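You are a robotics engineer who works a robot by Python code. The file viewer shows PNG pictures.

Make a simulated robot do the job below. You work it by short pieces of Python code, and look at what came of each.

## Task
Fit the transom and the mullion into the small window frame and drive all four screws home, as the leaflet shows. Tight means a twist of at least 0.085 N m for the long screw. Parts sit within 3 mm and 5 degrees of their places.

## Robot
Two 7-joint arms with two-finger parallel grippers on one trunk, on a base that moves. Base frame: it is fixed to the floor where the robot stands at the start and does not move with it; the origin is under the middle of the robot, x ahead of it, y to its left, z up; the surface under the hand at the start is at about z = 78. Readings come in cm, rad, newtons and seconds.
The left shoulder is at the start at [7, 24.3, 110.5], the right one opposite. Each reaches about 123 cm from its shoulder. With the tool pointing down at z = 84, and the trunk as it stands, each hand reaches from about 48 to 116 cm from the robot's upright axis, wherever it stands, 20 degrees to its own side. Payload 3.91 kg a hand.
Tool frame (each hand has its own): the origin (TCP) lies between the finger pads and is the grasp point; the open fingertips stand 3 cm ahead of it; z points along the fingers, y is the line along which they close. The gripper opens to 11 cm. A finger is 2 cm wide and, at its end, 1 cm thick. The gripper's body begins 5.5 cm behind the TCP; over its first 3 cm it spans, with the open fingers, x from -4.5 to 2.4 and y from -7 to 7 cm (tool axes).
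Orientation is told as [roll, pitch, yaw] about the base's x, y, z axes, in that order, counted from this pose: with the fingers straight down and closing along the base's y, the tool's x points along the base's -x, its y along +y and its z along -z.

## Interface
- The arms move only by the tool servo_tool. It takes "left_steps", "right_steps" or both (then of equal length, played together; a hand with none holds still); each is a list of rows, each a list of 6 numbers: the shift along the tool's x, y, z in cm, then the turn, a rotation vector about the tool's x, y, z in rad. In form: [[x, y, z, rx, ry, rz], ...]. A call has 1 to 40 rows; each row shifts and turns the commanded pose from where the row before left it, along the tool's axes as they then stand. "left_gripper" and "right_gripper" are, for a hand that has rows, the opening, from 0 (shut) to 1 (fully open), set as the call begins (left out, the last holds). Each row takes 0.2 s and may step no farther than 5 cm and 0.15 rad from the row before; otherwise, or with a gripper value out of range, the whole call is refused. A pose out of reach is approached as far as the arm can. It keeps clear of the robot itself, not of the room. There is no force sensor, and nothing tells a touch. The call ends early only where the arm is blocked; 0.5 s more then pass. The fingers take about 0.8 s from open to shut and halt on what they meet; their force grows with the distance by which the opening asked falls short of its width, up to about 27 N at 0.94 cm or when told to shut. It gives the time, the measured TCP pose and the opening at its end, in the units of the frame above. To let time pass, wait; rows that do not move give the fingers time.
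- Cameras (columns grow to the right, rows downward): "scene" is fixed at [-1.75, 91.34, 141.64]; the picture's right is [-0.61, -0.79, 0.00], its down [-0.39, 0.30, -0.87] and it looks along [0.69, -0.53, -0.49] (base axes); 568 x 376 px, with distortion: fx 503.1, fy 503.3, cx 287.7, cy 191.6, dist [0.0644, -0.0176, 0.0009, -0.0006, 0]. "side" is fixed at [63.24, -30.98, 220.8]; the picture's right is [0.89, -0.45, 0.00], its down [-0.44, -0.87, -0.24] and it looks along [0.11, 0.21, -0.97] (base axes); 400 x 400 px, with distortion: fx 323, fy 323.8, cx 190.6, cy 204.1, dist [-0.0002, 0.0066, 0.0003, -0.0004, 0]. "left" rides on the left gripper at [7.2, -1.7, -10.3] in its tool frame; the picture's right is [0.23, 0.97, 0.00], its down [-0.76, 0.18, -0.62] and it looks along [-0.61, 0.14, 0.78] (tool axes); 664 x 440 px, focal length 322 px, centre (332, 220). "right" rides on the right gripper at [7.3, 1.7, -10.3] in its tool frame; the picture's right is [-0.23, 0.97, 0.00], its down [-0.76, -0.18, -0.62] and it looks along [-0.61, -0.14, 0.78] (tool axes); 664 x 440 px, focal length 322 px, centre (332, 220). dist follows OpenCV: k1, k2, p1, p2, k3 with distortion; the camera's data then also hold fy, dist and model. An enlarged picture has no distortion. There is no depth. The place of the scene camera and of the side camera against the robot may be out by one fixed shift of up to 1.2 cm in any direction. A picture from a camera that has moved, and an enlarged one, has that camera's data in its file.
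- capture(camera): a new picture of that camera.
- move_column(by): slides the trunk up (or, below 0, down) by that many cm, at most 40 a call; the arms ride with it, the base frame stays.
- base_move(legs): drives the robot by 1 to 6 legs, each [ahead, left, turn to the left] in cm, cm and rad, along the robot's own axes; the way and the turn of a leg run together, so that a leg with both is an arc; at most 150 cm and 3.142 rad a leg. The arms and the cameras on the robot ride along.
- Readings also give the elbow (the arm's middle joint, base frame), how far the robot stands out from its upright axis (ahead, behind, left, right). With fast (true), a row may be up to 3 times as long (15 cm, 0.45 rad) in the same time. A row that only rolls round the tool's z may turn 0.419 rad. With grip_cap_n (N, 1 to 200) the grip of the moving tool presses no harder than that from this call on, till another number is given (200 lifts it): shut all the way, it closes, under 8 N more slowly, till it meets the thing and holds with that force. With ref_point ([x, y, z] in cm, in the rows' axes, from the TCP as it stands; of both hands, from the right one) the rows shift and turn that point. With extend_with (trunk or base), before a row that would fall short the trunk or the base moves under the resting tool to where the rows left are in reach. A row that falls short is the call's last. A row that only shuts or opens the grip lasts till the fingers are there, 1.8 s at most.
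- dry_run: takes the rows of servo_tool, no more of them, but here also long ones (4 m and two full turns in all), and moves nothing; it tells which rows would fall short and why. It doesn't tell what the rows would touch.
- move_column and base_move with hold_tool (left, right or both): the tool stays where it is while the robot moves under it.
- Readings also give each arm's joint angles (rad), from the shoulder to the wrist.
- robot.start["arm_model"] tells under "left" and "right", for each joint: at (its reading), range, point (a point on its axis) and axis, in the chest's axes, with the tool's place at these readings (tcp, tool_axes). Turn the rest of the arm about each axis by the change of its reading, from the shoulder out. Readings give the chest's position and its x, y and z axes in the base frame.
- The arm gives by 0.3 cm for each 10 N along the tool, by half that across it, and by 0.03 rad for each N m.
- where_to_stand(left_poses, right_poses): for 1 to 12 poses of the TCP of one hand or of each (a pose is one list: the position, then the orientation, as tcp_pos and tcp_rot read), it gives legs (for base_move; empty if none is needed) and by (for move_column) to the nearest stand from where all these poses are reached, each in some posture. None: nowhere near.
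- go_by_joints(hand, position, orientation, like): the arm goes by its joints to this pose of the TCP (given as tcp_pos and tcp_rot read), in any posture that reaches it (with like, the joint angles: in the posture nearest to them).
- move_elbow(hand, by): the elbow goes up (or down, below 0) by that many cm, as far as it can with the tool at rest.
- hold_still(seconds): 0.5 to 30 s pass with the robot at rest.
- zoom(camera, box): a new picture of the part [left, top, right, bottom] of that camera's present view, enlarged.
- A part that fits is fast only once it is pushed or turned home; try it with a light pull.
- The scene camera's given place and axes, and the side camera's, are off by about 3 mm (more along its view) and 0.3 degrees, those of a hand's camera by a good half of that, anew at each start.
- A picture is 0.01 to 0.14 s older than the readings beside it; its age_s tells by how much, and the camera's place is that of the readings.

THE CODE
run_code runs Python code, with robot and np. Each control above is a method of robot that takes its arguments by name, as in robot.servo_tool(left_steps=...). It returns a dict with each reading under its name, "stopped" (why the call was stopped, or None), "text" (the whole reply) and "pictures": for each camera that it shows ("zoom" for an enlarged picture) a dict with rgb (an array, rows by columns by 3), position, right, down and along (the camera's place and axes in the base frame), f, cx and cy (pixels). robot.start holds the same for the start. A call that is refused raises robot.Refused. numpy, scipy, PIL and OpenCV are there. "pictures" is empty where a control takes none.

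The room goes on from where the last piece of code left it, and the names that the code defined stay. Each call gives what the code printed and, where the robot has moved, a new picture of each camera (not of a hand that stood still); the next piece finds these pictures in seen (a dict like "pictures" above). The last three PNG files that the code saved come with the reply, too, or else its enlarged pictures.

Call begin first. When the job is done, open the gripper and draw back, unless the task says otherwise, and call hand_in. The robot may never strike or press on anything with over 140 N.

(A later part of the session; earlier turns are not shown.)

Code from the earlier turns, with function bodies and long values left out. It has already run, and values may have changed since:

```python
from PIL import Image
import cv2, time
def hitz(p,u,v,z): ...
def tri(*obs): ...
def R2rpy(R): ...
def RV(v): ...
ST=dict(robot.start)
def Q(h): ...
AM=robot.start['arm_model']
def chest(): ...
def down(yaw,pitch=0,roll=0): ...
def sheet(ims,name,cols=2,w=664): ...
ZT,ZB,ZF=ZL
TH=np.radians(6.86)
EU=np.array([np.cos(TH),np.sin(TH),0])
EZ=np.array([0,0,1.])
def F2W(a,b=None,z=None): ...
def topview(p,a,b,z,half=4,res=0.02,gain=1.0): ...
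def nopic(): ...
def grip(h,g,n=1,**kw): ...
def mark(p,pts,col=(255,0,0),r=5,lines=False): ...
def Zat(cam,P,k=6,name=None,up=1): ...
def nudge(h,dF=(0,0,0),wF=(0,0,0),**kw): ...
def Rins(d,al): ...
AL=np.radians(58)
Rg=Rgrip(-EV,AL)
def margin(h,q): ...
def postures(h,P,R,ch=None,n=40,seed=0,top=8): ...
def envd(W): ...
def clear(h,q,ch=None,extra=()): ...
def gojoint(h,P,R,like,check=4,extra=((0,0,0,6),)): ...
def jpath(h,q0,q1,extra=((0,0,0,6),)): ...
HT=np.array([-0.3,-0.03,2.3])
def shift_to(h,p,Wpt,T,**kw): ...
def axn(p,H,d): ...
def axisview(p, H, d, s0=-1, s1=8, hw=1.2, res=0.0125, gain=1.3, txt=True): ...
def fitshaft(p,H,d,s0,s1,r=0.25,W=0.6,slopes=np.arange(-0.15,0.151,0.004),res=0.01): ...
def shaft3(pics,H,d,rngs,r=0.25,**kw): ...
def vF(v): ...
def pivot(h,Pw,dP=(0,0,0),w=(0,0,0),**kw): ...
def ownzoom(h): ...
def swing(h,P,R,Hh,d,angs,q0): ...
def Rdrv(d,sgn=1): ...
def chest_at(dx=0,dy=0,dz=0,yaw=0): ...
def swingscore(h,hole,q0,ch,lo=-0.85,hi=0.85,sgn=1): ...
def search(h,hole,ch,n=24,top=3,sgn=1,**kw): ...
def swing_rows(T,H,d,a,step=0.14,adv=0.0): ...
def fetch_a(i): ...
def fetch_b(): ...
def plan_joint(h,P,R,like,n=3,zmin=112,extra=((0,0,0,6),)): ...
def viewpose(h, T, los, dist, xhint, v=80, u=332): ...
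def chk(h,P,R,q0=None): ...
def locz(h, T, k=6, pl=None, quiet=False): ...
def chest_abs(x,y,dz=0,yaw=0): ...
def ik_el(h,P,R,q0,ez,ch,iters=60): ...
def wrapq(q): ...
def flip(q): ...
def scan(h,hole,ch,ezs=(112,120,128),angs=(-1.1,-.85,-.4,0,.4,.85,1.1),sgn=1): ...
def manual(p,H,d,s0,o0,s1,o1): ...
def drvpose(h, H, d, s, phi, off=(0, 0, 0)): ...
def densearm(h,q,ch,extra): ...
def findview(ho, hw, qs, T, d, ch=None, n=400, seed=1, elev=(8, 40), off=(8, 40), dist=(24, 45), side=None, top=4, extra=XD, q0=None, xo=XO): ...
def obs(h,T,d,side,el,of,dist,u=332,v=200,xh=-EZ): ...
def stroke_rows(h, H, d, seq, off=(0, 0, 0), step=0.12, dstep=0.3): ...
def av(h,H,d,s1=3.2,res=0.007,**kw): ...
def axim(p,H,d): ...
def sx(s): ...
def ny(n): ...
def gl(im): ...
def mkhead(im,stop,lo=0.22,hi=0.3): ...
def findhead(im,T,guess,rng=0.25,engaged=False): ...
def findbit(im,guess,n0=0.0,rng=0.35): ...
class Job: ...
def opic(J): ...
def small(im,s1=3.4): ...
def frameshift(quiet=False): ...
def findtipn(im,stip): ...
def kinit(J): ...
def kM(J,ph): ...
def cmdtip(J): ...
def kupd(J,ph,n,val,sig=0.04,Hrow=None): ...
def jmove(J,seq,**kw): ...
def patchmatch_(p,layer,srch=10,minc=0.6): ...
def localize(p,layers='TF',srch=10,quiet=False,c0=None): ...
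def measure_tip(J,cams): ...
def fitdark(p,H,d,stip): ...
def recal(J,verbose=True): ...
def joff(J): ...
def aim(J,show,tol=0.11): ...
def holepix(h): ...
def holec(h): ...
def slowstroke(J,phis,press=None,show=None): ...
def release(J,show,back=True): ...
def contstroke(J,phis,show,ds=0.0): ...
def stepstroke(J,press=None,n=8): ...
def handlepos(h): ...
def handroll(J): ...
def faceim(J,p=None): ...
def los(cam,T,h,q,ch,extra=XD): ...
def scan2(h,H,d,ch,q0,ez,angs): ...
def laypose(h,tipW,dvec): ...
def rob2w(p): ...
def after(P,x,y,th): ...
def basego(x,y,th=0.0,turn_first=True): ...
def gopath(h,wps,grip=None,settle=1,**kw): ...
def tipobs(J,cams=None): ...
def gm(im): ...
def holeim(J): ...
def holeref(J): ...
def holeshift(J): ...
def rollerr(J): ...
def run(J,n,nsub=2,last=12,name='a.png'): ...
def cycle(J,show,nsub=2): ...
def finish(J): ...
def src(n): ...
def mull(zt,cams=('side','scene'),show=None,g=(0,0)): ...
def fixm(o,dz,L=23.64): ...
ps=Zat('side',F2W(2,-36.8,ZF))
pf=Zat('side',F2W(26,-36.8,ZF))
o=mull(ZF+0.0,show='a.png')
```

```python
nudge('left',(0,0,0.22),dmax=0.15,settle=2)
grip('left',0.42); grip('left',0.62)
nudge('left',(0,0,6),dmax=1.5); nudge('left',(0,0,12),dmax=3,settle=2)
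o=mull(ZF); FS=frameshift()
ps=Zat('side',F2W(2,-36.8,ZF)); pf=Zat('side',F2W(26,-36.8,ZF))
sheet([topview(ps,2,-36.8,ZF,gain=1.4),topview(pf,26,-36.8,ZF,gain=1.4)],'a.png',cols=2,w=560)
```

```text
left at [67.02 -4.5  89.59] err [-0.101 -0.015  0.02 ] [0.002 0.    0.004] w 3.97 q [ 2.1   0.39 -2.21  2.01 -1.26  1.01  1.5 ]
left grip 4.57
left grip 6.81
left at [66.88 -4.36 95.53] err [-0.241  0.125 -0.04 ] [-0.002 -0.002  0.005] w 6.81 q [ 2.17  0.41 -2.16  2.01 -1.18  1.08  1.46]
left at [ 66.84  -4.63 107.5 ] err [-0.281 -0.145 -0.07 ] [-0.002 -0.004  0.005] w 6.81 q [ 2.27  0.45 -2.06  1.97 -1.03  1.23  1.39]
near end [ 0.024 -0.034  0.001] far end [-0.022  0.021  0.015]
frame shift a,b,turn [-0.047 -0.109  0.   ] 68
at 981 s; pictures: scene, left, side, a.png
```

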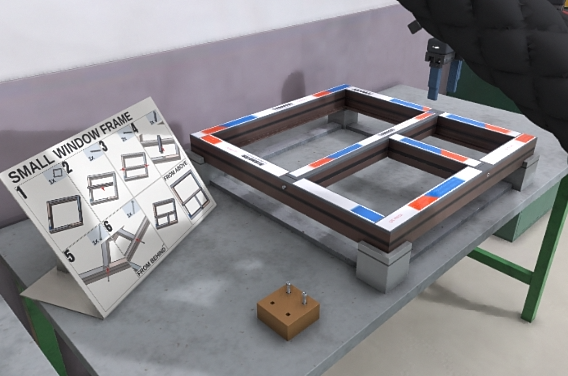

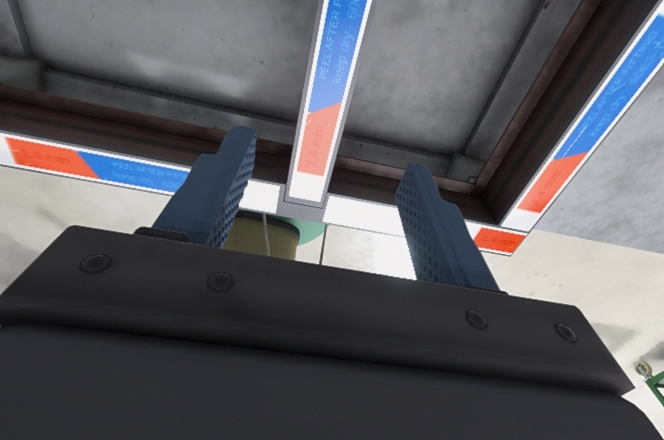

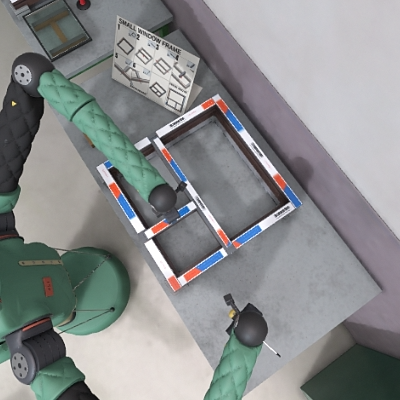

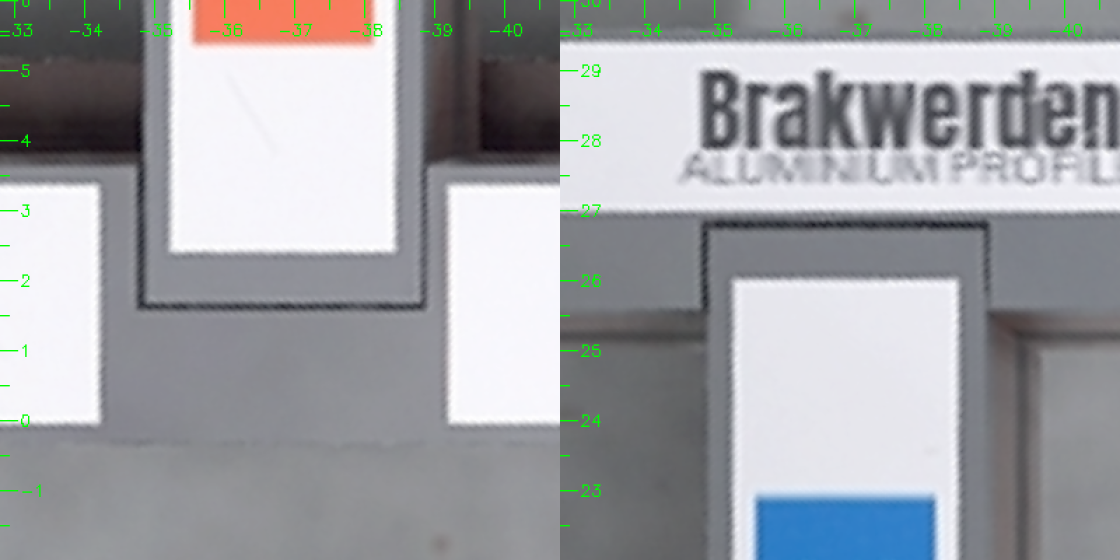

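```python
HN=F2W(-0.34,-36.82,89.5); HB=F2W(29.61,-36.88,89.5); dN=EU.copy(); dB=-EU
print(HN,HB); print(np.array(AM['right']['range']).round(2).tolist())
for bx,by,yaw in [(-30,10,0),(-40,10,0),(-40,20,0),(-40,0,0),(-50,10,0)]:
    ch=chest_abs(bx,by,0,yaw)
    for ez in(112,125):
        print('base',bx,by,yaw,'elbow',ez)
        scan2('right',HN,dN,ch,Q('right'),ez,[-1.0,-0.7,0,0.7,1.0])
nopic()
```

```text
[52.574 -6.241 89.5  ] [82.316 -2.723 89.5  ]
[[-1.15, 2.97], [-0.4, 2.57], [-2.57, 2.57], [0.03, 2.51], [-2.86, 2.86], [-2.01, 2.01], [-3.0, 3.0]]
base -30 10 0 elbow 112
  -1.00 [ 1.63  0.53 -1.83  2.   -1.78  2.34 -1.8 ] m -0.33 [ 25. -39. 112.] env 12.7 scene 2.2 side 9.5
  -0.70 [ 1.62  0.62 -1.73  2.03 -1.72  2.13 -1.85] m -0.12 [ 23. -43. 112.] env 12.9 scene 5.9 side 9.5
   0.00 [ 1.63  0.86 -1.64  2.07 -1.49  1.57 -2.06] m 0.44 [ 15. -53. 112.] env 14.2 scene 8.3 side 9.6
   0.70 [ 1.66  1.06 -1.78  2.03 -0.99  1.01 -2.53] m 0.47 [  7. -60. 112.] env 12.9 scene 8.5 side 9.5
   1.00 [ 1.68  1.09 -1.89  1.99 -0.61  0.87 -2.9 ] m 0.10 [  5. -61. 112.] env 12.7 scene 8.5 side 9.5
base -30 10 0 elbow 125
  -1.00 [ 1.91  0.42 -2.16  2.   -1.59  2.05 -1.76] m -0.04 [ 26. -34. 125.] env 12.7 scene 2.2 side 9.5
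  -0.70 [ 1.92  0.53 -2.08  2.03 -1.56  1.85 -1.83] m 0.16 [ 23. -39. 125.] env 12.9 scene 5.9 side 9.5
   0.00 [ 1.99  0.79 -2.09  2.07 -1.34  1.29 -2.1 ] m 0.45 [ 15. -51. 125.] env 14.2 scene 8.3 side 9.6
   0.70 [ 2.09  0.93 -2.33  2.03 -0.68  0.8  -2.77] m 0.23 [  8. -57. 125.] env 12.9 scene 8.5 side 9.5
   1.00 [ 2.1   0.93 -2.46  1.99 -0.18  0.76 -3.27] m -0.27 [  8. -57. 125.] env 12.7 scene 8.5 side 9.5
base -40 10 0 elbow 112
  -1.00 [ 1.62  0.48 -1.82  1.76 -1.93  2.29 -2.04] m -0.28 [ 17. -36. 112.] env 12.7 scene 2.2 side 9.5
  -0.70 [ 1.62  0.56 -1.73  1.8  -1.82  2.09 -2.05] m -0.09 [ 15. -40. 112.] env 12.9 scene 5.9 side 9.5
   0.00 [ 1.62  0.77 -1.64  1.82 -1.49  1.58 -2.21] m 0.43 [  8. -50. 112.] env 14.2 scene 8.3 side 9.6
   0.70 [ 1.64  0.93 -1.76  1.78 -0.91  1.08 -2.65] m 0.35 [  2. -56. 112.] env 12.9 scene 8.5 side 9.5
   1.00 [ 1.66  0.95 -1.87  1.74 -0.53  0.97 -2.98] m 0.02 [  1. -57. 112.] env 12.7 scene 8.5 side 9.5
base -40 10 0 elbow 125
  -1.00 [ 1.9   0.36 -2.19  1.76 -1.66  1.99 -1.96] m 0.01 [ 17. -31. 125.] env 12.7 scene 2.2 side 9.5
  -0.70 [ 1.91  0.47 -2.11  1.8  -1.59  1.81 -2.01] m 0.20 [ 15. -36. 125.] env 12.9 scene 5.9 side 9.5
   0.00 [ 1.96  0.69 -2.09  1.82 -1.28  1.3  -2.26] m 0.47 [  8. -47. 125.] env 14.2 scene 8.3 side 9.6
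   0.70 [ 2.02  0.81 -2.29  1.78 -0.55  0.89 -2.91] m 0.09 [  4. -52. 125.] env 12.9 scene 8.5 side 9.5
   1.00 [ 2.03  0.8  -2.41  1.74 -0.08  0.88 -3.34] m -0.34 [  4. -52. 125.] env 12.7 scene 8.5 side 9.5
base -40 20 0 elbow 112
  -1.00 [ 1.63  0.65 -1.83  1.83 -2.04  2.25 -2.15] m -0.24 [ 12. -34. 112.] env 12.7 scene 2.2 side 9.5
  -0.70 [ 1.63  0.73 -1.74  1.85 -1.9   2.06 -2.17] m -0.06 [ 10. -38. 112.] env 12.9 scene 5.9 side 9.5
   0.00 [ 1.63  0.92 -1.65  1.83 -1.49  1.58 -2.35] m 0.42 [  3. -45. 112.] env 14.2 scene 8.3 side 9.6
   0.70 [ 1.66  1.05 -1.78  1.73 -0.87  1.18 -2.79] m 0.21 [ -3. -50. 112.] env 12.9 scene 8.5 side 9.5
   1.00 [ 1.67  1.06 -1.89  1.68 -0.5   1.11 -3.08] m -0.08 [ -4. -50. 112.] env 12.7 scene 8.5 side 9.5
base -40 20 0 elbow 125
  -1.00 [ 1.93  0.52 -2.24  1.83 -1.78  1.97 -2.04] m 0.04 [ 13. -29. 125.] env 12.7 scene 2.2 side 9.5
  -0.70 [ 1.95  0.63 -2.17  1.85 -1.68  1.78 -2.11] m 0.22 [ 10. -34. 125.] env 12.9 scene 5.9 side 9.5
   0.00 [ 2.01  0.83 -2.17  1.83 -1.29  1.31 -2.4 ] m 0.39 [  3. -43. 125.] env 14.2 scene 8.3 side 9.6
   0.70 [ 2.08  0.91 -2.39  1.73 -0.53  0.99 -3.04] m -0.04 [ -1. -46. 125.] env 12.9 scene 8.5 side 9.5
   1.00 [ 2.08  0.89 -2.51  1.68 -0.09  1.02 -3.41] m -0.41 [ -0. -46. 125.] env 12.7 scene 8.5 side 9.5
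base -40 0 0 elbow 112
  -1.00 [ 1.62  0.3  -1.82  1.66 -1.84  2.3  -1.96] m -0.30 [ 20. -37. 112.] env 12.7 scene 2.2 side 9.5
  -0.70 [ 1.62  0.39 -1.72  1.7  -1.75  2.11 -1.96] m -0.10 [ 18. -42. 112.] env 12.9 scene 5.9 side 9.5
   0.00 [ 1.61  0.61 -1.63  1.78 -1.48  1.57 -2.09] m 0.44 [ 13. -53. 112.] env 14.2 scene 8.3 side 9.6
   0.70 [ 1.63  0.79 -1.75  1.78 -0.96  1.   -2.52] m 0.49 [  8. -61. 112.] env 12.9 scene 8.5 side 9.5
   1.00 [ 1.64  0.83 -1.85  1.76 -0.56  0.85 -2.88] m 0.12 [  6. -62. 112.] env 12.7 scene 8.5 side 9.5
base -40 0 0 elbow 125
  -1.00 [ 1.89  0.19 -2.17  1.66 -1.55  2.   -1.91] m 0.01 [ 19. -32. 125.] env 12.7 scene 2.2 side 9.5
  -0.70 [ 1.89  0.3  -2.08  1.7  -1.5   1.82 -1.95] m 0.19 [ 18. -38. 125.] env 12.9 scene 5.9 side 9.5
   0.00 [ 1.92  0.54 -2.03  1.78 -1.26  1.29 -2.15] m 0.53 [ 13. -50. 125.] env 14.2 scene 8.3 side 9.6
   0.70 [ 1.96  0.68 -2.21  1.78 -0.58  0.8  -2.78] m 0.22 [  8. -57. 125.] env 12.9 scene 8.5 side 9.5
   1.00 [ 1.98  0.69 -2.34  1.76 -0.05  0.76 -3.28] m -0.28 [  8. -57. 125.] env 12.7 scene 8.5 side 9.5
base -50 10 0 elbow 112
  -1.00 [ 1.62  0.39 -1.83  1.49 -2.04  2.2  -2.25] m -0.19 [  8. -32. 112.] env 12.7 scene 2.2 side 9.5
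  -0.70 [ 1.62  0.47 -1.74  1.53 -1.9   2.04 -2.25] m -0.03 [  7. -36. 112.] env 12.9 scene 5.9 side 9.5
   0.00 [ 1.62  0.65 -1.64  1.55 -1.49  1.58 -2.37] m 0.42 [  2. -45. 112.] env 14.2 scene 8.3 side 9.6
   0.70 [ 1.63  0.79 -1.76  1.5  -0.84  1.17 -2.78] m 0.23 [ -2. -50. 112.] env 12.9 scene 8.5 side 9.5
   1.00 [ 1.64  0.8  -1.87  1.46 -0.45  1.09 -3.07] m -0.07 [ -3. -51. 112.] env 12.7 scene 8.5 side 9.5
base -50 10 0 elbow 125
  -1.00 [ 1.9   0.26 -2.26  1.49 -1.68  1.9  -2.15] m 0.11 [  8. -26. 125.] env 12.7 scene 2.2 side 9.5
  -0.70 [ 1.9   0.37 -2.17  1.53 -1.59  1.74 -2.19] m 0.27 [  6. -31. 125.] env 12.9 scene 5.9 side 9.5
   0.00 [ 1.93  0.57 -2.12  1.55 -1.2   1.3  -2.43] m 0.44 [  2. -41. 125.] env 14.2 scene 8.3 side 9.6
   0.70 [ 1.97  0.66 -2.31  1.5  -0.4   0.99 -3.05] m -0.05 [ -1. -46. 125.] env 12.9 scene 8.5 side 9.5
   1.00 [ 1.97  0.64 -2.44  1.46  0.07  1.03 -3.43] m -0.42 [ -1. -45. 125.] env 12.7 scene 8.5 side 9.5
at 981 s; pictures: n.png
```

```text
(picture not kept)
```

```python
def swing(h,H,d,ch,q0,ez,s=1.0,m=0.06):
    q=ik_el(h,*drvpose(h,H,d,s,0.0),np.array(q0,float),ez,ch)
    if q is None: return None
    qm=wrapq(q); out=[]
    for sg in(-1,1):
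        q=qm; last=0
        for a in np.arange(0.1,1.5,0.05):
            q=ik_el(h,*drvpose(h,H,d,s,sg*a),q,ez,ch)
            if q is None or margin(h,q)<m: break
            last=sg*a
        out.append(round(last,2))
    return out
t0=time.time()
for bx in(-18,-25,-32):
  for by in(-12,0,10):
    for yaw in(0,):
        ch=chest_abs(bx,by,0,yaw)
        print(bx,by,yaw,[(ez,swing('right',HN,dN,ch,Q('right'),ez)) for ez in(112,118,124,130)])
print(time.time()-t0)
nopic()
```

```text
-18 -12 0 [(112, [np.float64(-0.45), np.float64(1.2)]), (118, [np.float64(-0.6), np.float64(1.1)]), (124, [np.float64(-0.8), np.float64(1.0)]), (130, [np.float64(-1.05), np.float64(0.9)])]
-18 0 0 [(112, [np.float64(-0.45), np.float64(1.1)]), (118, [np.float64(-0.6), np.float64(1.05)]), (124, [np.float64(-0.8), np.float64(0.95)]), (130, [np.float64(-1.0), np.float64(0.85)])]
-18 10 0 [(112, [np.float64(-0.4), np.float64(1.05)]), (118, [np.float64(-0.6), np.float64(0.95)]), (124, [np.float64(-0.75), np.float64(0.85)]), (130, [np.float64(-1.0), np.float64(0.5)])]
-25 -12 0 [(112, [np.float64(-0.45), np.float64(1.15)]), (118, [np.float64(-0.6), np.float64(1.05)]), (124, [np.float64(-0.8), np.float64(0.95)]), (130, [np.float64(-1.05), np.float64(0.85)])]
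-25 0 0 [(112, [np.float64(-0.4), np.float64(1.1)]), (118, [np.float64(-0.6), np.float64(1.0)]), (124, [np.float64(-0.75), np.float64(0.9)]), (130, [np.float64(-1.0), np.float64(0.8)])]
-25 10 0 [(112, [np.float64(-0.45), np.float64(1.05)]), (118, [np.float64(-0.6), np.float64(0.95)]), (124, [np.float64(-0.75), np.float64(0.85)]), (130, [np.float64(-1.0), np.float64(0.65)])]
-32 -12 0 [(112, [np.float64(-0.45), np.float64(1.1)]), (118, [np.float64(-0.6), np.float64(1.0)]), (124, [np.float64(-0.8), np.float64(0.9)]), (130, [np.float64(-1.05), np.float64(0.8)])]
-32 0 0 [(112, [np.float64(-0.45), np.float64(1.05)]), (118, [np.float64(-0.6), np.float64(0.95)]), (124, [np.float64(-0.8), np.float64(0.85)]), (130, [np.float64(-1.05), np.float64(0.75)])]
-32 10 0 [(112, [np.float64(-0.45), np.float64(1.0)]), (118, [np.float64(-0.6), np.float64(0.9)]), (124, [np.float64(-0.8), np.float64(0.8)]), (130, [np.float64(-1.05), np.float64(0.65)])]
6.638041019439697
at 981 s; pictures: n.png
```

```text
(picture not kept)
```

```python
print({k:v for k,v in ST.items() if 'stand' in k or 'out' in k})
Rl=RV(np.array([0,1.,0])*0.35)@down(np.pi+0.45)
print(Rl[:,2])
gopath('left',[(np.array([66,0,113.]),down(TH+np.pi)),(np.array([58,30,113.]),down(np.pi+0.3)),(np.array([50,45,113.]),Rl)],settle=2)
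print(ST['left_elbow'])
p=robot.capture(camera='left')['pictures']['left']; p['cam']='left'
pts=[(x,y,0) for x in(-60,-40,-20) for y in(-50,-25,0,25)]
Image.fromarray(mark(p,np.array(pts,float),r=3)['rgb']).save('a.png')
```

```text
{'stands out': [76.3, 27.0, 53.6, 81.5], "right joints allow a turn about the tool's z of": [4.363, -1.745], "left joints allow a turn about the tool's z of": [4.538, -2.094], 'left hand out of reach, approached as far as the arm can': 'row 2 (row 2: joint 4 at its end (1 is at the shoulder); short by 3.1 cm and 0.0 rad)', 'right hand out of reach, approached as far as the arm can': 'row 8 (row 8: joint 4 at its end (1 is at the shoulder); short by 1.1 cm and 0.087 rad)'}
[-0.343  0.    -0.939]
left at [ 49.75  45.04 112.92] err [-0.25  0.04 -0.08] [ 0.     0.003 -0.003] w 6.81 q [ 2.86  1.4  -2.52  2.13 -1.01  2.02  1.2 ]
[15.12, 72.92, 120.77]
at 988 s; pictures: scene, left, side, a.png
```

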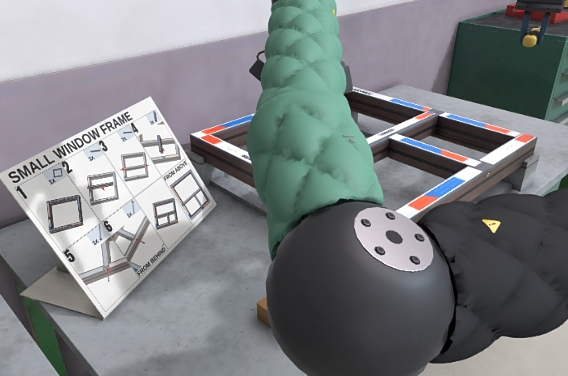

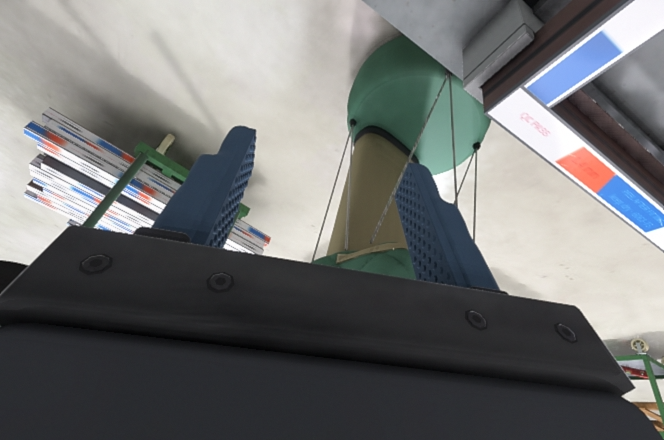

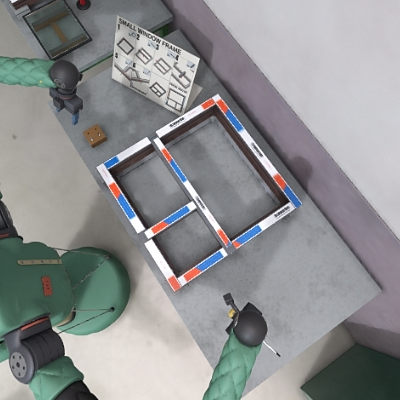

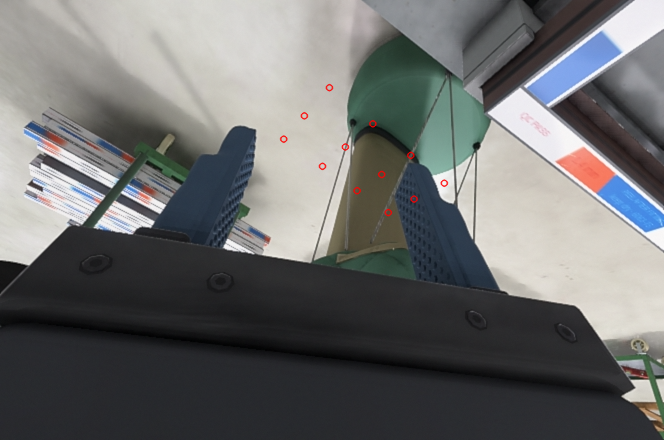

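```python
print('cart',hitz(p,170,140,5),hitz(p,268,240,60),hitz(p,40,115,60),hitz(p,640,345,5))
gopath('left',[(np.array([52,48,113.]),down(np.pi-0.3)),(np.array([52,52,112.]),down(np.pi/2))],grip=0.22)
legs=plan_joint('left',[50,57,108],Rg,[0.15,2.25,-0.61,1.96,0.11,1.23,-2.03],n=3,zmin=110)
nopic()
```

```text
cart [-105.381   71.462    5.   ] [-51.526  15.781  60.   ] [-51.01   95.508  60.   ] [ -16.084 -279.754    5.   ]
left at [ 51.7   52.08 112.12] err [-0.3   0.08  0.12] [-0.003  0.001  0.004] w 2.4 q [ 2.47  1.6  -1.99  2.13 -1.33  1.98 -0.99]
[ 51.  54. 111.] [ 1.76  1.65 -1.45  1.9  -0.78  1.85 -1.22] elbow [  8.  74. 111.] {'table': 26.4, 'frame': 23.0, 'jig': 24.8, 'leaf': 35.1, 'wall': 61.2, 'arm': 65.4}
[ 51.  55. 110.] [ 0.91  1.82 -0.86  1.87 -0.41  1.56 -1.44] elbow [  2.  73. 119.] {'table': 25.2, 'frame': 23.7, 'jig': 25.2, 'leaf': 33.4, 'wall': 61.2, 'arm': 65.3}
[ 50.  57. 108.] [ 0.19  2.25 -0.7   1.9   0.09  1.32 -2.07] elbow [  5.  63. 142.] {'table': 23.9, 'frame': 24.8, 'jig': 26.1, 'leaf': 33.1, 'wall': 63.5, 'arm': 62.5}
at 992 s; pictures: scene, left, side, n.png
```

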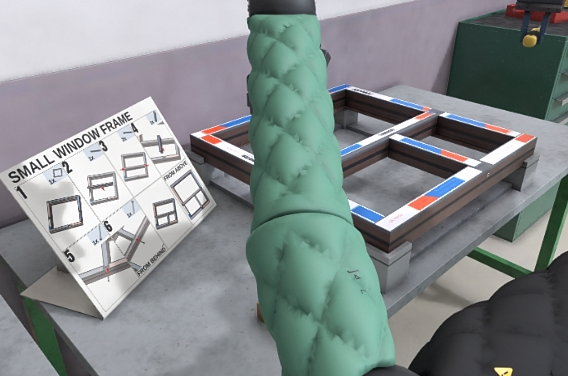

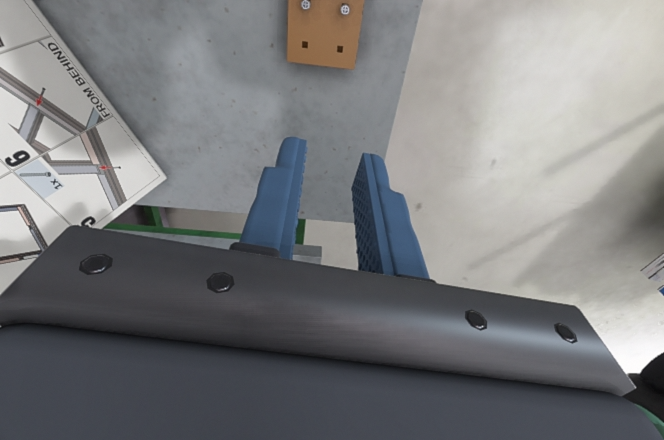

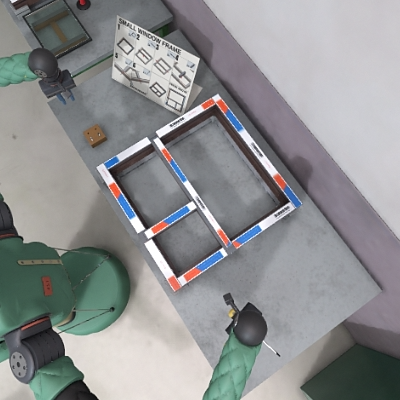

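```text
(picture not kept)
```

```python
p2=dict(seen['left'],cam='left')
print('profile end',tri((p,26,130),(p2,643,268)))
for P_,R_,q_ in legs: gojoint('left',P_,R_,q_)
im=fetch_a(3); Image.fromarray(im).save('a.png')
```

```text
profile end (array([15.188, 64.791, 98.843]), array([2.775, 2.775]))
to [ 1.76  1.65 -1.45  1.9  -0.78  1.85 -1.22] {'table': 26.4, 'frame': 23.0, 'jig': 24.8, 'leaf': 35.1, 'wall': 61.2, 'arm': 65.4}
left at [ 51.15  53.79 110.39] err [ 0.017  0.07  -0.357] [ 0.003  0.004 -0.001] q [ 1.94  1.66 -1.61  1.92 -0.79  1.87 -1.21] elbow [7.98, 73.89, 110.09]
to [ 0.91  1.82 -0.86  1.87 -0.41  1.56 -1.45] {'table': 25.2, 'frame': 23.8, 'jig': 25.4, 'leaf': 33.4, 'wall': 62.2, 'arm': 65.3}
left at [ 50.56  55.41 109.94] err [-0.007  0.05  -0.06 ] [-0.002  0.     0.002] q [ 0.92  1.84 -0.87  1.88 -0.4   1.55 -1.46] elbow [1.29, 72.68, 119.42]
to [ 0.18  2.25 -0.69  1.9   0.09  1.31 -2.07] {'table': 23.9, 'frame': 25.0, 'jig': 26.1, 'leaf': 33.1, 'wall': 64.5, 'arm': 62.6}
left at [ 50.01  57.01 108.06] err [0.01 0.01 0.06] [-0.002  0.    -0.   ] q [ 0.28  2.21 -0.72  1.92  0.02  1.31 -2.  ] elbow [3.21, 64.61, 140.4]
left at [50.6  52.37 90.77] err [0.006 0.001 0.002] [-0.001  0.001 -0.004] w 2.4 q [ 0.15  2.02 -0.75  1.99 -0.09  1.06 -2.09]
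left at [50.67 51.13 86.87] err [-0.066 -0.06   0.044] [-0.002  0.    -0.001] w 2.4 q [ 0.11  1.96 -0.74  1.99 -0.12  1.   -2.1 ]
loc left [38, 0] inl 31 med px 0.35 d [ 0.1  -0.07  0.05  0.09  0.06  0.18] sd [0.03  0.028 0.019]
 true-cmd [-0.083 -0.07   0.206] [-0.29  0.19 -0.26]
head in tool [-1.196 -0.137  4.379]
left at [50.97 49.85 84.97] err [-0.019 -0.068  0.002] [-0.002  0.    -0.001] w 2.4 q [ 0.09  1.92 -0.72  2.   -0.15  0.96 -2.09]
loc left [31, 0] inl 29 med px 0.51 d [ 0.09  0.02  0.11  0.07  0.23 -0.03] sd [0.03  0.031 0.021]
 true-cmd [-0.057 -0.174  0.12 ] [-0.23  0.07 -0.2 ]
head in tool [-0.283 -0.013  2.164]
left at [50.95 50.   85.  ] err [-0.009 -0.021 -0.054] [-0.002  0.    -0.001] w 2.4 q [ 0.09  1.92 -0.72  2.   -0.15  0.96 -2.09]
loc left [23, 0] inl 21 med px 0.45 d [ 0.06 -0.11  0.03  0.16  0.16  0.16] sd [0.033 0.034 0.024]
 true-cmd [-0.074 -0.148  0.072] [-0.41  0.02 -0.12]
head in tool [-0.249 -0.042  2.298]
at 1010 s; pictures: scene, left, side, a.png
```

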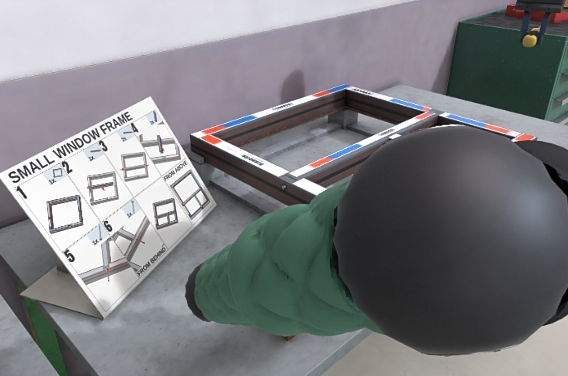

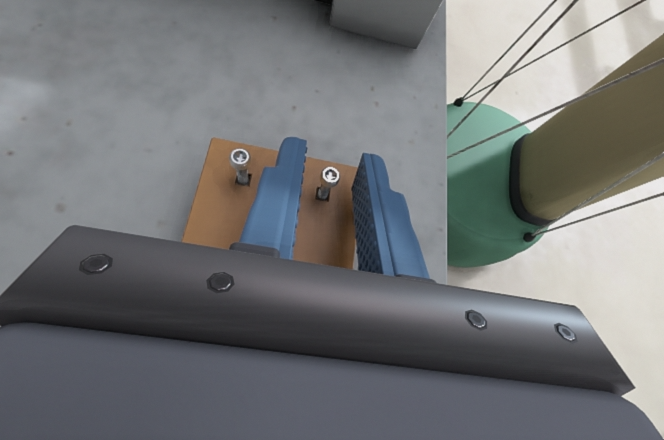

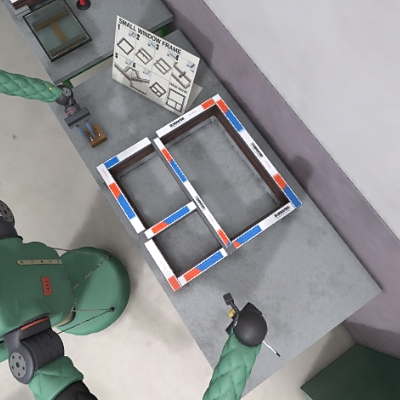

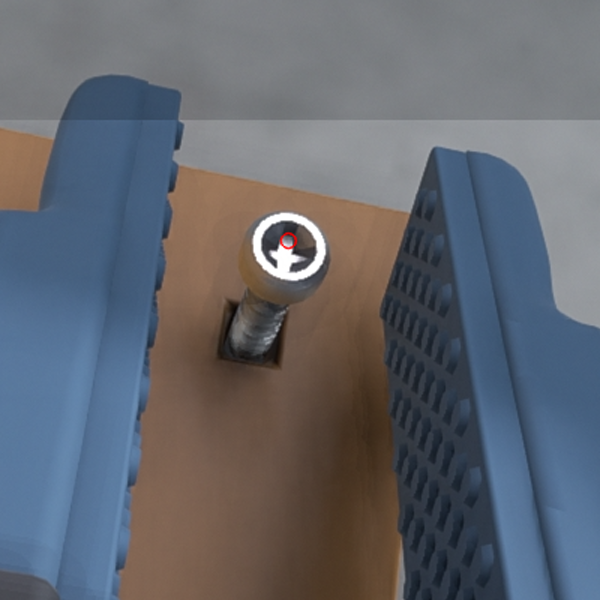

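```python
fetch_b()
```

```text
left grip 1.07
left grip 0.83
left grip 0.83
loc left [29, 0] inl 24 med px 0.43 d [ 0.16 -0.05  0.05  0.12  0.3   0.08] sd [0.031 0.032 0.021]
 true-cmd [-0.026 -0.09   0.125] [-0.54  0.33 -0.2 ]
left at [50.98 50.07 89.49] err [ 0.021  0.049 -0.064] [-0.004  0.003 -0.002] w 0.83 q [ 0.13  1.99 -0.72  2.02 -0.11  1.   -2.07]
left at [50.99 50.01 97.39] err [ 0.031 -0.011 -0.164] [-0.004  0.003 -0.002] w 0.83 q [ 0.2   2.09 -0.7   2.04 -0.04  1.08 -2.02]
left at [ 51.14  50.06 108.46] err [ 0.181  0.039 -0.094] [-0.004  0.003 -0.002] w 0.83 q [ 0.28  2.21 -0.64  2.03  0.03  1.19 -1.92]
at 1017 s; pictures: scene, left, side, a.png
```

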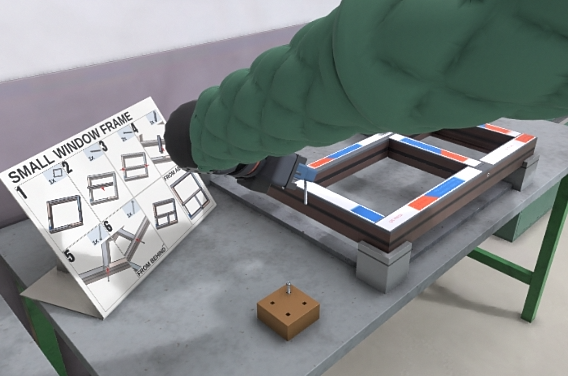

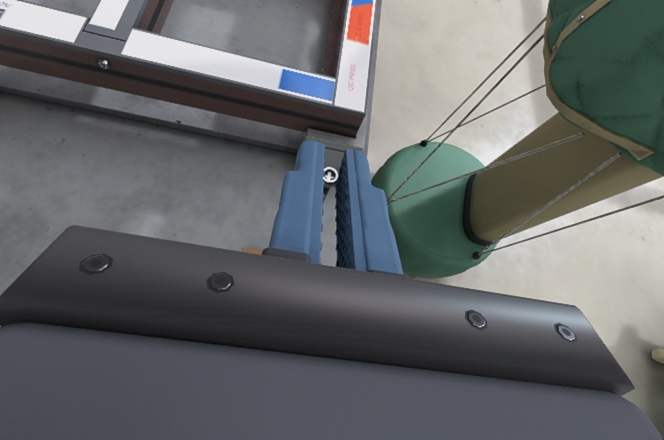

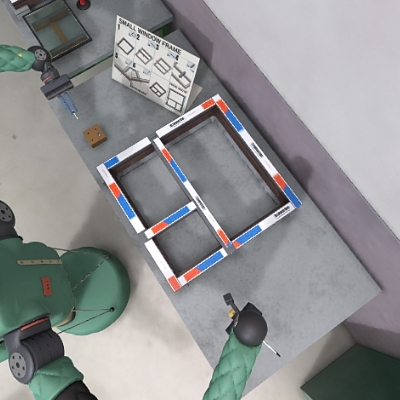

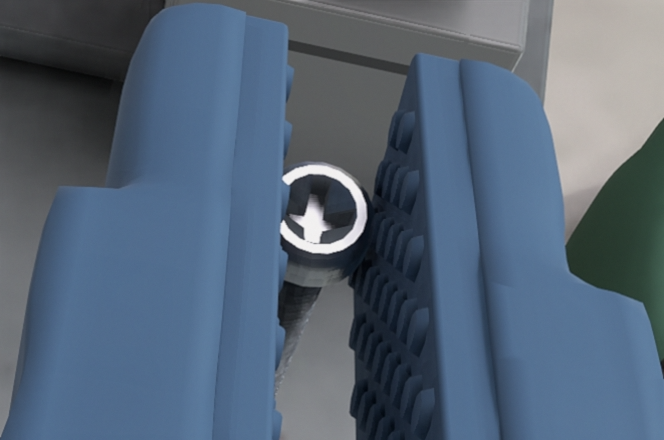

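```python
basego(-22,-12,0)
RN=Rins(dN,AL); PN=lambda s: HN-dN*s-RN@HT
print(PN(8.5),R2rpy(RN))
ps=postures('left',PN(8.5),RN,n=50)
for q_ in ps[:6]: print(q_.round(2),'scene %.1f side %.1f'%(los('scene',HN-dN*3,'left',q_,chest(),extra=[(0,0,-3,1)]),los('side',HN-dN*3,'left',q_,chest(),extra=[(0,0,-3,1)])),clear('left',q_))
nopic()
```

```text
base [-21.57, -11.92, -0.002] [-21.49, -11.61, 110.49] [ 27.3   42.51 108.44] [ 48.01 -55.47 112.03]
[42.668 -7.402 91.292] [ 0.    -0.559  0.12 ]
[ 2.06  0.49 -2.17  2.23  1.13 -1.19  1.97] margin 0.28 elbow [ 29.  35. 132.]
[ 1.86  0.58 -1.95  2.23 -2.07  1.38 -1.27] margin 0.28 elbow [ 30.  39. 123.]
[ 1.37  0.63 -1.43  2.23 -2.25  1.74 -1.51] margin 0.27 elbow [ 30.  41. 102.]
[ 1.33  0.62 -1.39  2.23  0.88 -1.77  1.61] margin 0.24 elbow [ 30.  41. 100.]
[ 2.26  0.33 -2.39  2.23 -1.97  0.96 -1.06] margin 0.18 elbow [ 27.  27. 142.]
[ 1.    0.52 -1.04  2.23 -2.46  1.99 -1.77] margin 0.02 elbow [27. 36. 86.]
[ 2.06  0.49 -2.17  2.23  1.13 -1.19  1.97] scene 5.7 side 7.3 {'table': np.float64(19.53199324799326), 'frame': np.float64(11.930100022029437), 'jig': np.float64(18.35833114916418), 'leaf': np.float64(70.73683731530286), 'wall': np.float64(86.79049978081659), 'arm': np.float64(36.58397366472318)}
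[ 1.86  0.58 -1.95  2.23 -2.07  1.38 -1.27] scene 1.8 side 7.3 {'table': np.float64(19.531538985282705), 'frame': np.float64(11.929221154917979), 'jig': np.float64(18.357825838702503), 'leaf': np.float64(64.44649922502155), 'wall': np.float64(86.78941114906253), 'arm': np.float64(36.5835968947142)}
[ 1.37  0.63 -1.43  2.23 -2.25  1.74 -1.51] scene -2.7 side 7.3 {'table': np.float64(19.531977097588843), 'frame': np.float64(11.929713699978732), 'jig': np.float64(15.97464015440828), 'leaf': np.float64(54.11617342583721), 'wall': np.float64(86.7896577178905), 'arm': np.float64(36.58404947369699)}
[ 1.33  0.62 -1.39  2.23  0.88 -1.77  1.61] scene -1.8 side 7.3 {'table': np.float64(18.60847468786569), 'frame': np.float64(11.929246292447122), 'jig': np.float64(15.12292376559996), 'leaf': np.float64(53.755343901223725), 'wall': np.float64(86.78944362810114), 'arm': np.float64(36.58363679408843)}
[ 2.26  0.33 -2.39  2.23 -1.97  0.96 -1.06] scene 5.7 side 7.3 {'table': np.float64(19.53171840338438), 'frame': np.float64(11.92948790653875), 'jig': np.float64(18.35807483033368), 'leaf': np.float64(70.73619050601086), 'wall': np.float64(86.78965316685706), 'arm': np.float64(36.583799689631206)}
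[ 1.    0.52 -1.04  2.23 -2.46  1.99 -1.77] scene 3.8 side 7.3 {'table': np.float64(10.83588890236356), 'frame': np.float64(11.929225869016609), 'jig': np.float64(12.275656329041784), 'leaf': np.float64(54.824008091851155), 'wall': np.float64(86.78941397164947), 'arm': np.float64(36.583603961999756)}
at 1020 s; pictures: scene, right, left, side, n.png
```

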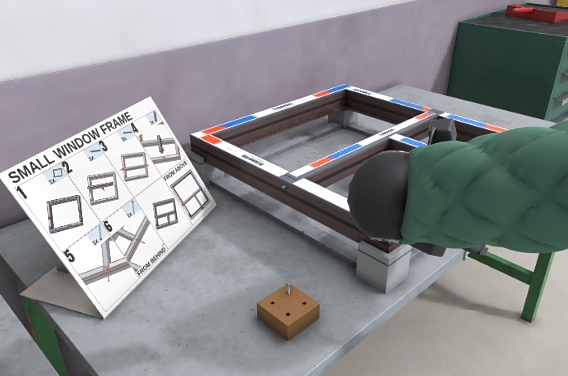

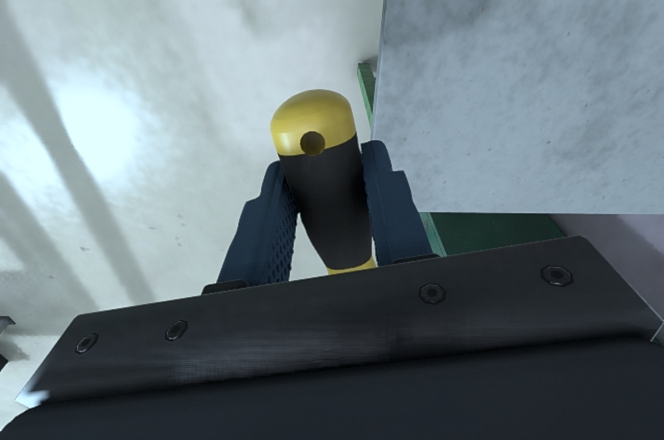

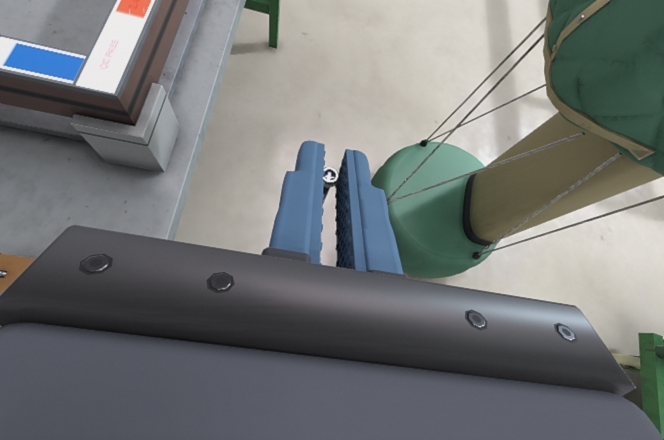

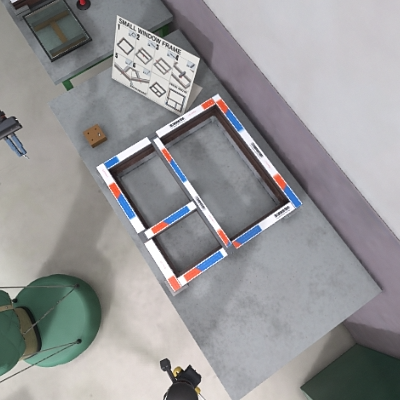

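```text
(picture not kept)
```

```python
legs=plan_joint('left',PN(8.5)+EZ*14+np.array([3,4,0]),RN,[2.15,0.5,-2.1,2.2,-1.9,1.3,-1.2],n=4,zmin=107)
nopic()
```

```text
[ 32.  31. 108.] [ 0.82  1.63 -0.72  2.07 -0.51  1.24 -1.41] elbow [-14.  67. 113.] {'table': 25.5, 'frame': 17.2, 'jig': 19.2, 'leaf': 56.8, 'wall': 84.7, 'arm': 63.0}
[ 36.  20. 107.] [ 1.43  1.32 -1.23  2.07 -0.78  1.36 -1.46] elbow [  2.  64. 110.] {'table': 23.8, 'frame': 14.5, 'jig': 16.9, 'leaf': 57.5, 'wall': 80.2, 'arm': 61.1}
[ 41.   8. 107.] [ 1.86  1.03 -1.63  2.09 -1.16  1.36 -1.59] elbow [ 15.  57. 119.] {'table': 23.1, 'frame': 12.6, 'jig': 17.1, 'leaf': 60.4, 'wall': 79.5, 'arm': 49.3}
[ 46.  -3. 105.] [ 2.22  0.62 -2.07  2.18 -1.77  1.23 -1.46] elbow [ 22.  41. 137.] {'table': 21.1, 'frame': 9.6, 'jig': 20.4, 'leaf': 63.9, 'wall': 77.9, 'arm': 35.3}
at 1020 s; pictures: n.png
```

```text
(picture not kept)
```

```python
for P_,R_,q_ in legs: gojoint('left',P_,R_,q_)
gopath('left',[(PN(9.5)+EZ*5,RN),(PN(8.5),RN)],dmax=2,settle=3)
print(ST['left_grip_width'],ST['left_elbow'])
pa=Zat('scene',HN-dN*4); pb=Zat('side',HN-dN*4)
sheet([axisview(pa,HN,dN,s0=-1,s1=10,res=0.0125),axisview(pb,HN,dN,s0=-1,s1=10,res=0.0125),pa['rgb'],ownzoom('left')],'a.png',cols=2,w=800)
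```

```text
to [ 0.82  1.63 -0.72  2.07 -0.51  1.24 -1.41] {'table': 25.5, 'frame': 17.2, 'jig': 19.2, 'leaf': 56.8, 'wall': 84.7, 'arm': 63.0}
left at [ 31.9   31.1  107.61] err [ 0.008  0.068 -0.043] [-0.004  0.001  0.005] q [ 0.84  1.66 -0.74  2.09 -0.49  1.22 -1.42] elbow [-14.64, 66.27, 114.37]
to [ 1.43  1.32 -1.23  2.07 -0.78  1.35 -1.46] {'table': 24.0, 'frame': 14.5, 'jig': 17.0, 'leaf': 58.3, 'wall': 80.2, 'arm': 61.2}
left at [ 36.46  19.5  107.08] err [-0.024 -0.054  0.08 ] [-0.002  0.001  0.002] q [ 1.41  1.33 -1.18  2.09 -0.78  1.36 -1.44] elbow [1.61, 64.01, 109.1]
to [ 1.87  1.03 -1.62  2.1  -1.16  1.37 -1.59] {'table': 23.3, 'frame': 12.6, 'jig': 17.8, 'leaf': 61.4, 'wall': 79.8, 'arm': 49.4}
left at [ 41.11   8.02 106.91] err [ 0.034 -0.056 -0.09 ] [0.001 0.005 0.   ] q [ 1.82  1.03 -1.55  2.12 -1.17  1.4  -1.56] elbow [14.81, 56.95, 118.13]
to [ 2.23  0.63 -2.07  2.19 -1.76  1.23 -1.46] {'table': 21.2, 'frame': 9.6, 'jig': 21.3, 'leaf': 65.0, 'wall': 77.9, 'arm': 35.6}
left at [ 45.57  -3.47 105.34] err [-0.098 -0.068  0.048] [ 0.001  0.002 -0.001] q [ 2.2   0.64 -2.02  2.21 -1.78  1.28 -1.45] elbow [23.08, 42.37, 135.63]
left at [42.65 -7.4  91.18] err [-0.018  0.002 -0.112] [0.002 0.002 0.001] w 0.83 q [ 2.02  0.52 -2.1   2.26 -2.03  1.26 -1.19]
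0.83 [29.49, 36.26, 130.05]
at 1033 s; pictures: scene, left, side, a.png
```

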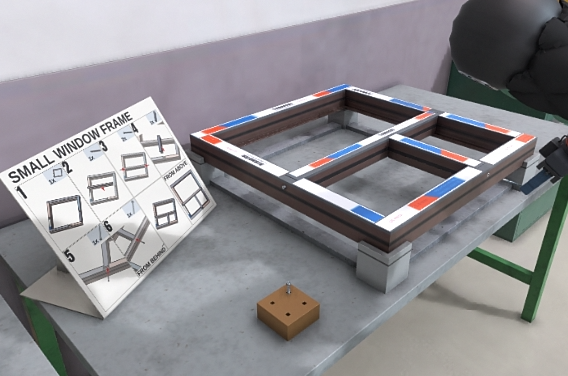

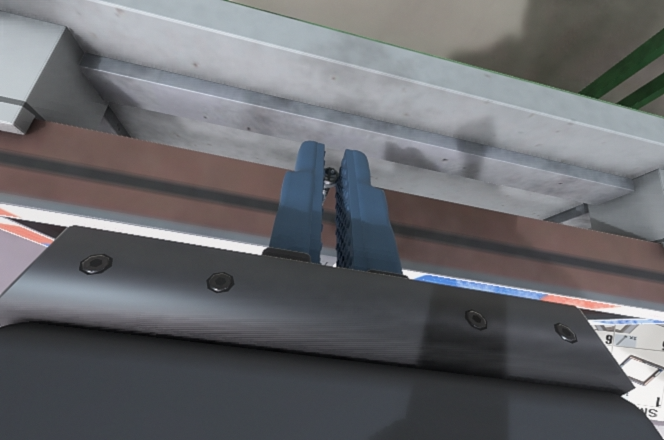

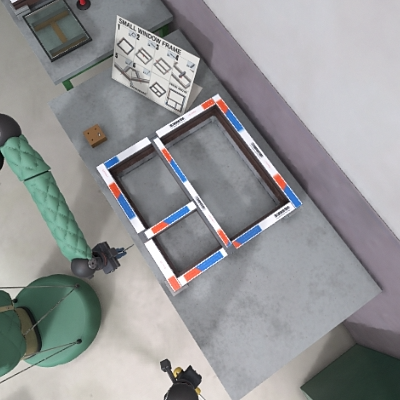

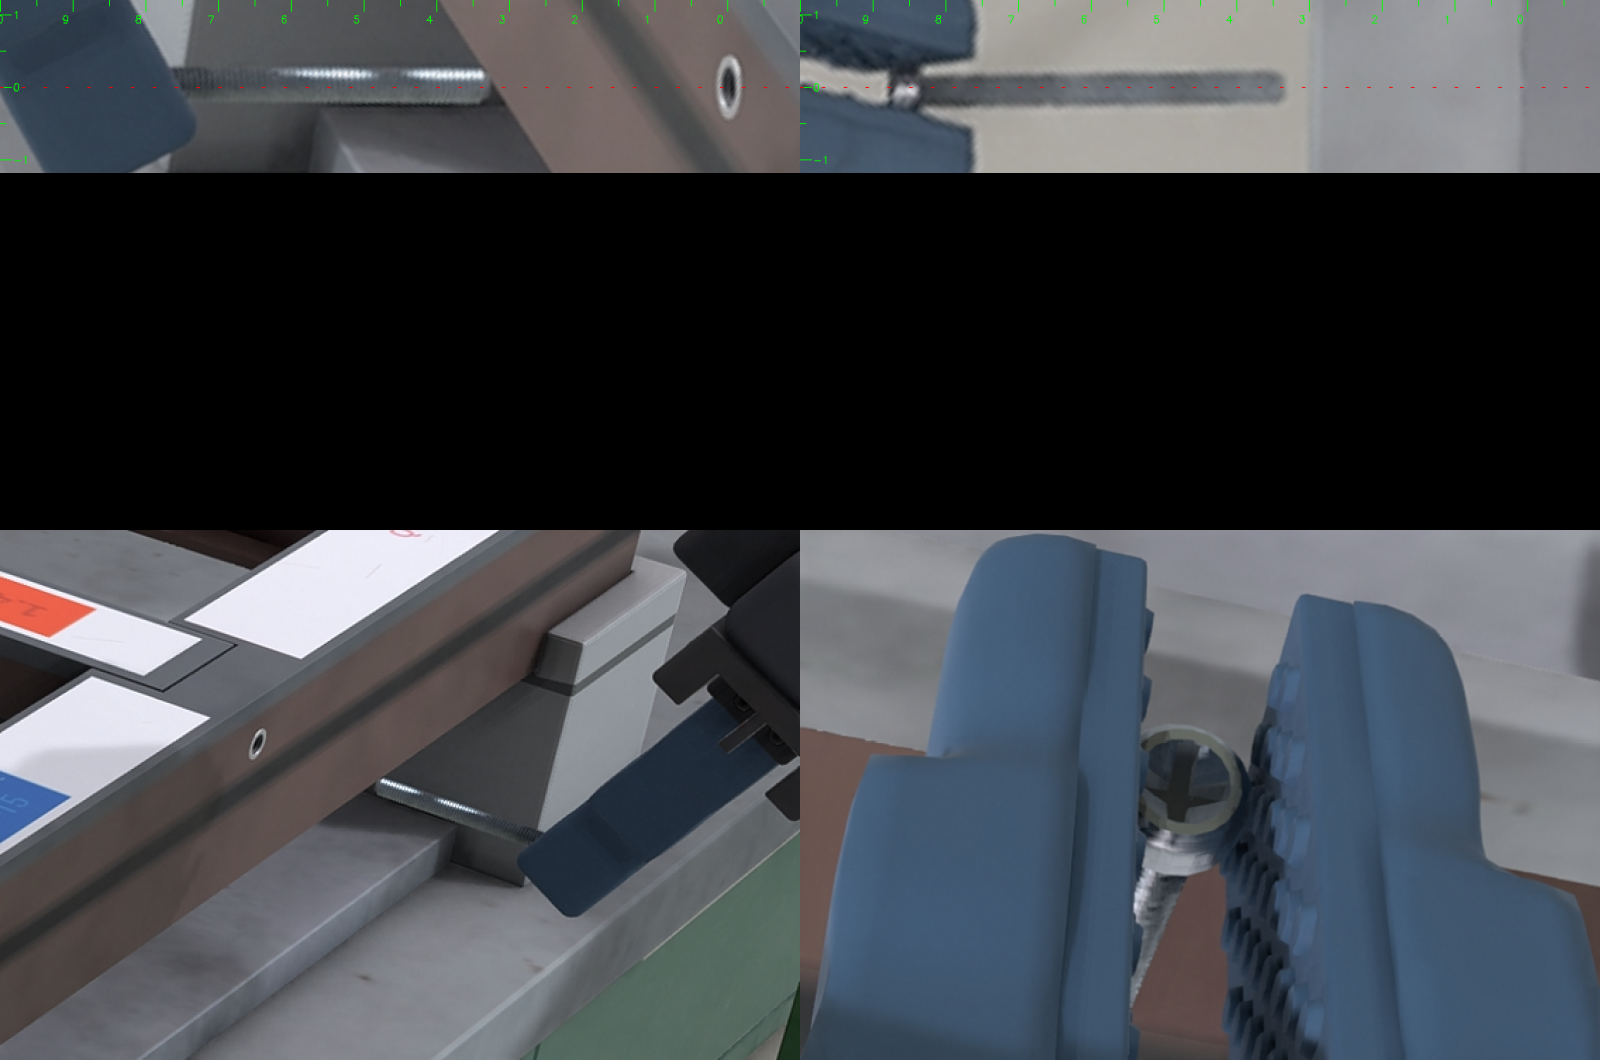

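```python
def scr(rng,H=None,d=None,cams=('scene','side'),name='a.png',s1=8):
    H=HN if H is None else H; d=dN if d is None else d
    L=[Zat(c,H-d*3) if isinstance(c,str) else c for c in cams]
    X,e=shaft3(L,H,d,rng); print('at mouth',vF(X-H).round(3),'dir',vF(e).round(3))
    if name: sheet([axisview(q,H,d,s0=-1,s1=s1) for q in L],name,cols=1,w=900)
    return X,e
nudge('left',(2.7,0,0),dmax=0.7,settle=3)
X,e=scr((0.9,4.6))
```

```text
left at [45.48 -7.12 91.24] err [ 0.131 -0.04  -0.052] [0.002 0.002 0.001] w 0.83 q [ 2.02  0.53 -2.11  2.21 -2.02  1.23 -1.24]
 fits [[0.067, 0.0, 0.014], [0.066, 0.005, -0.01]]
at mouth [ 0.     0.038 -0.024] dir [ 1.     0.012 -0.01 ]
at 1035 s; pictures: scene, left, side, a.png
```

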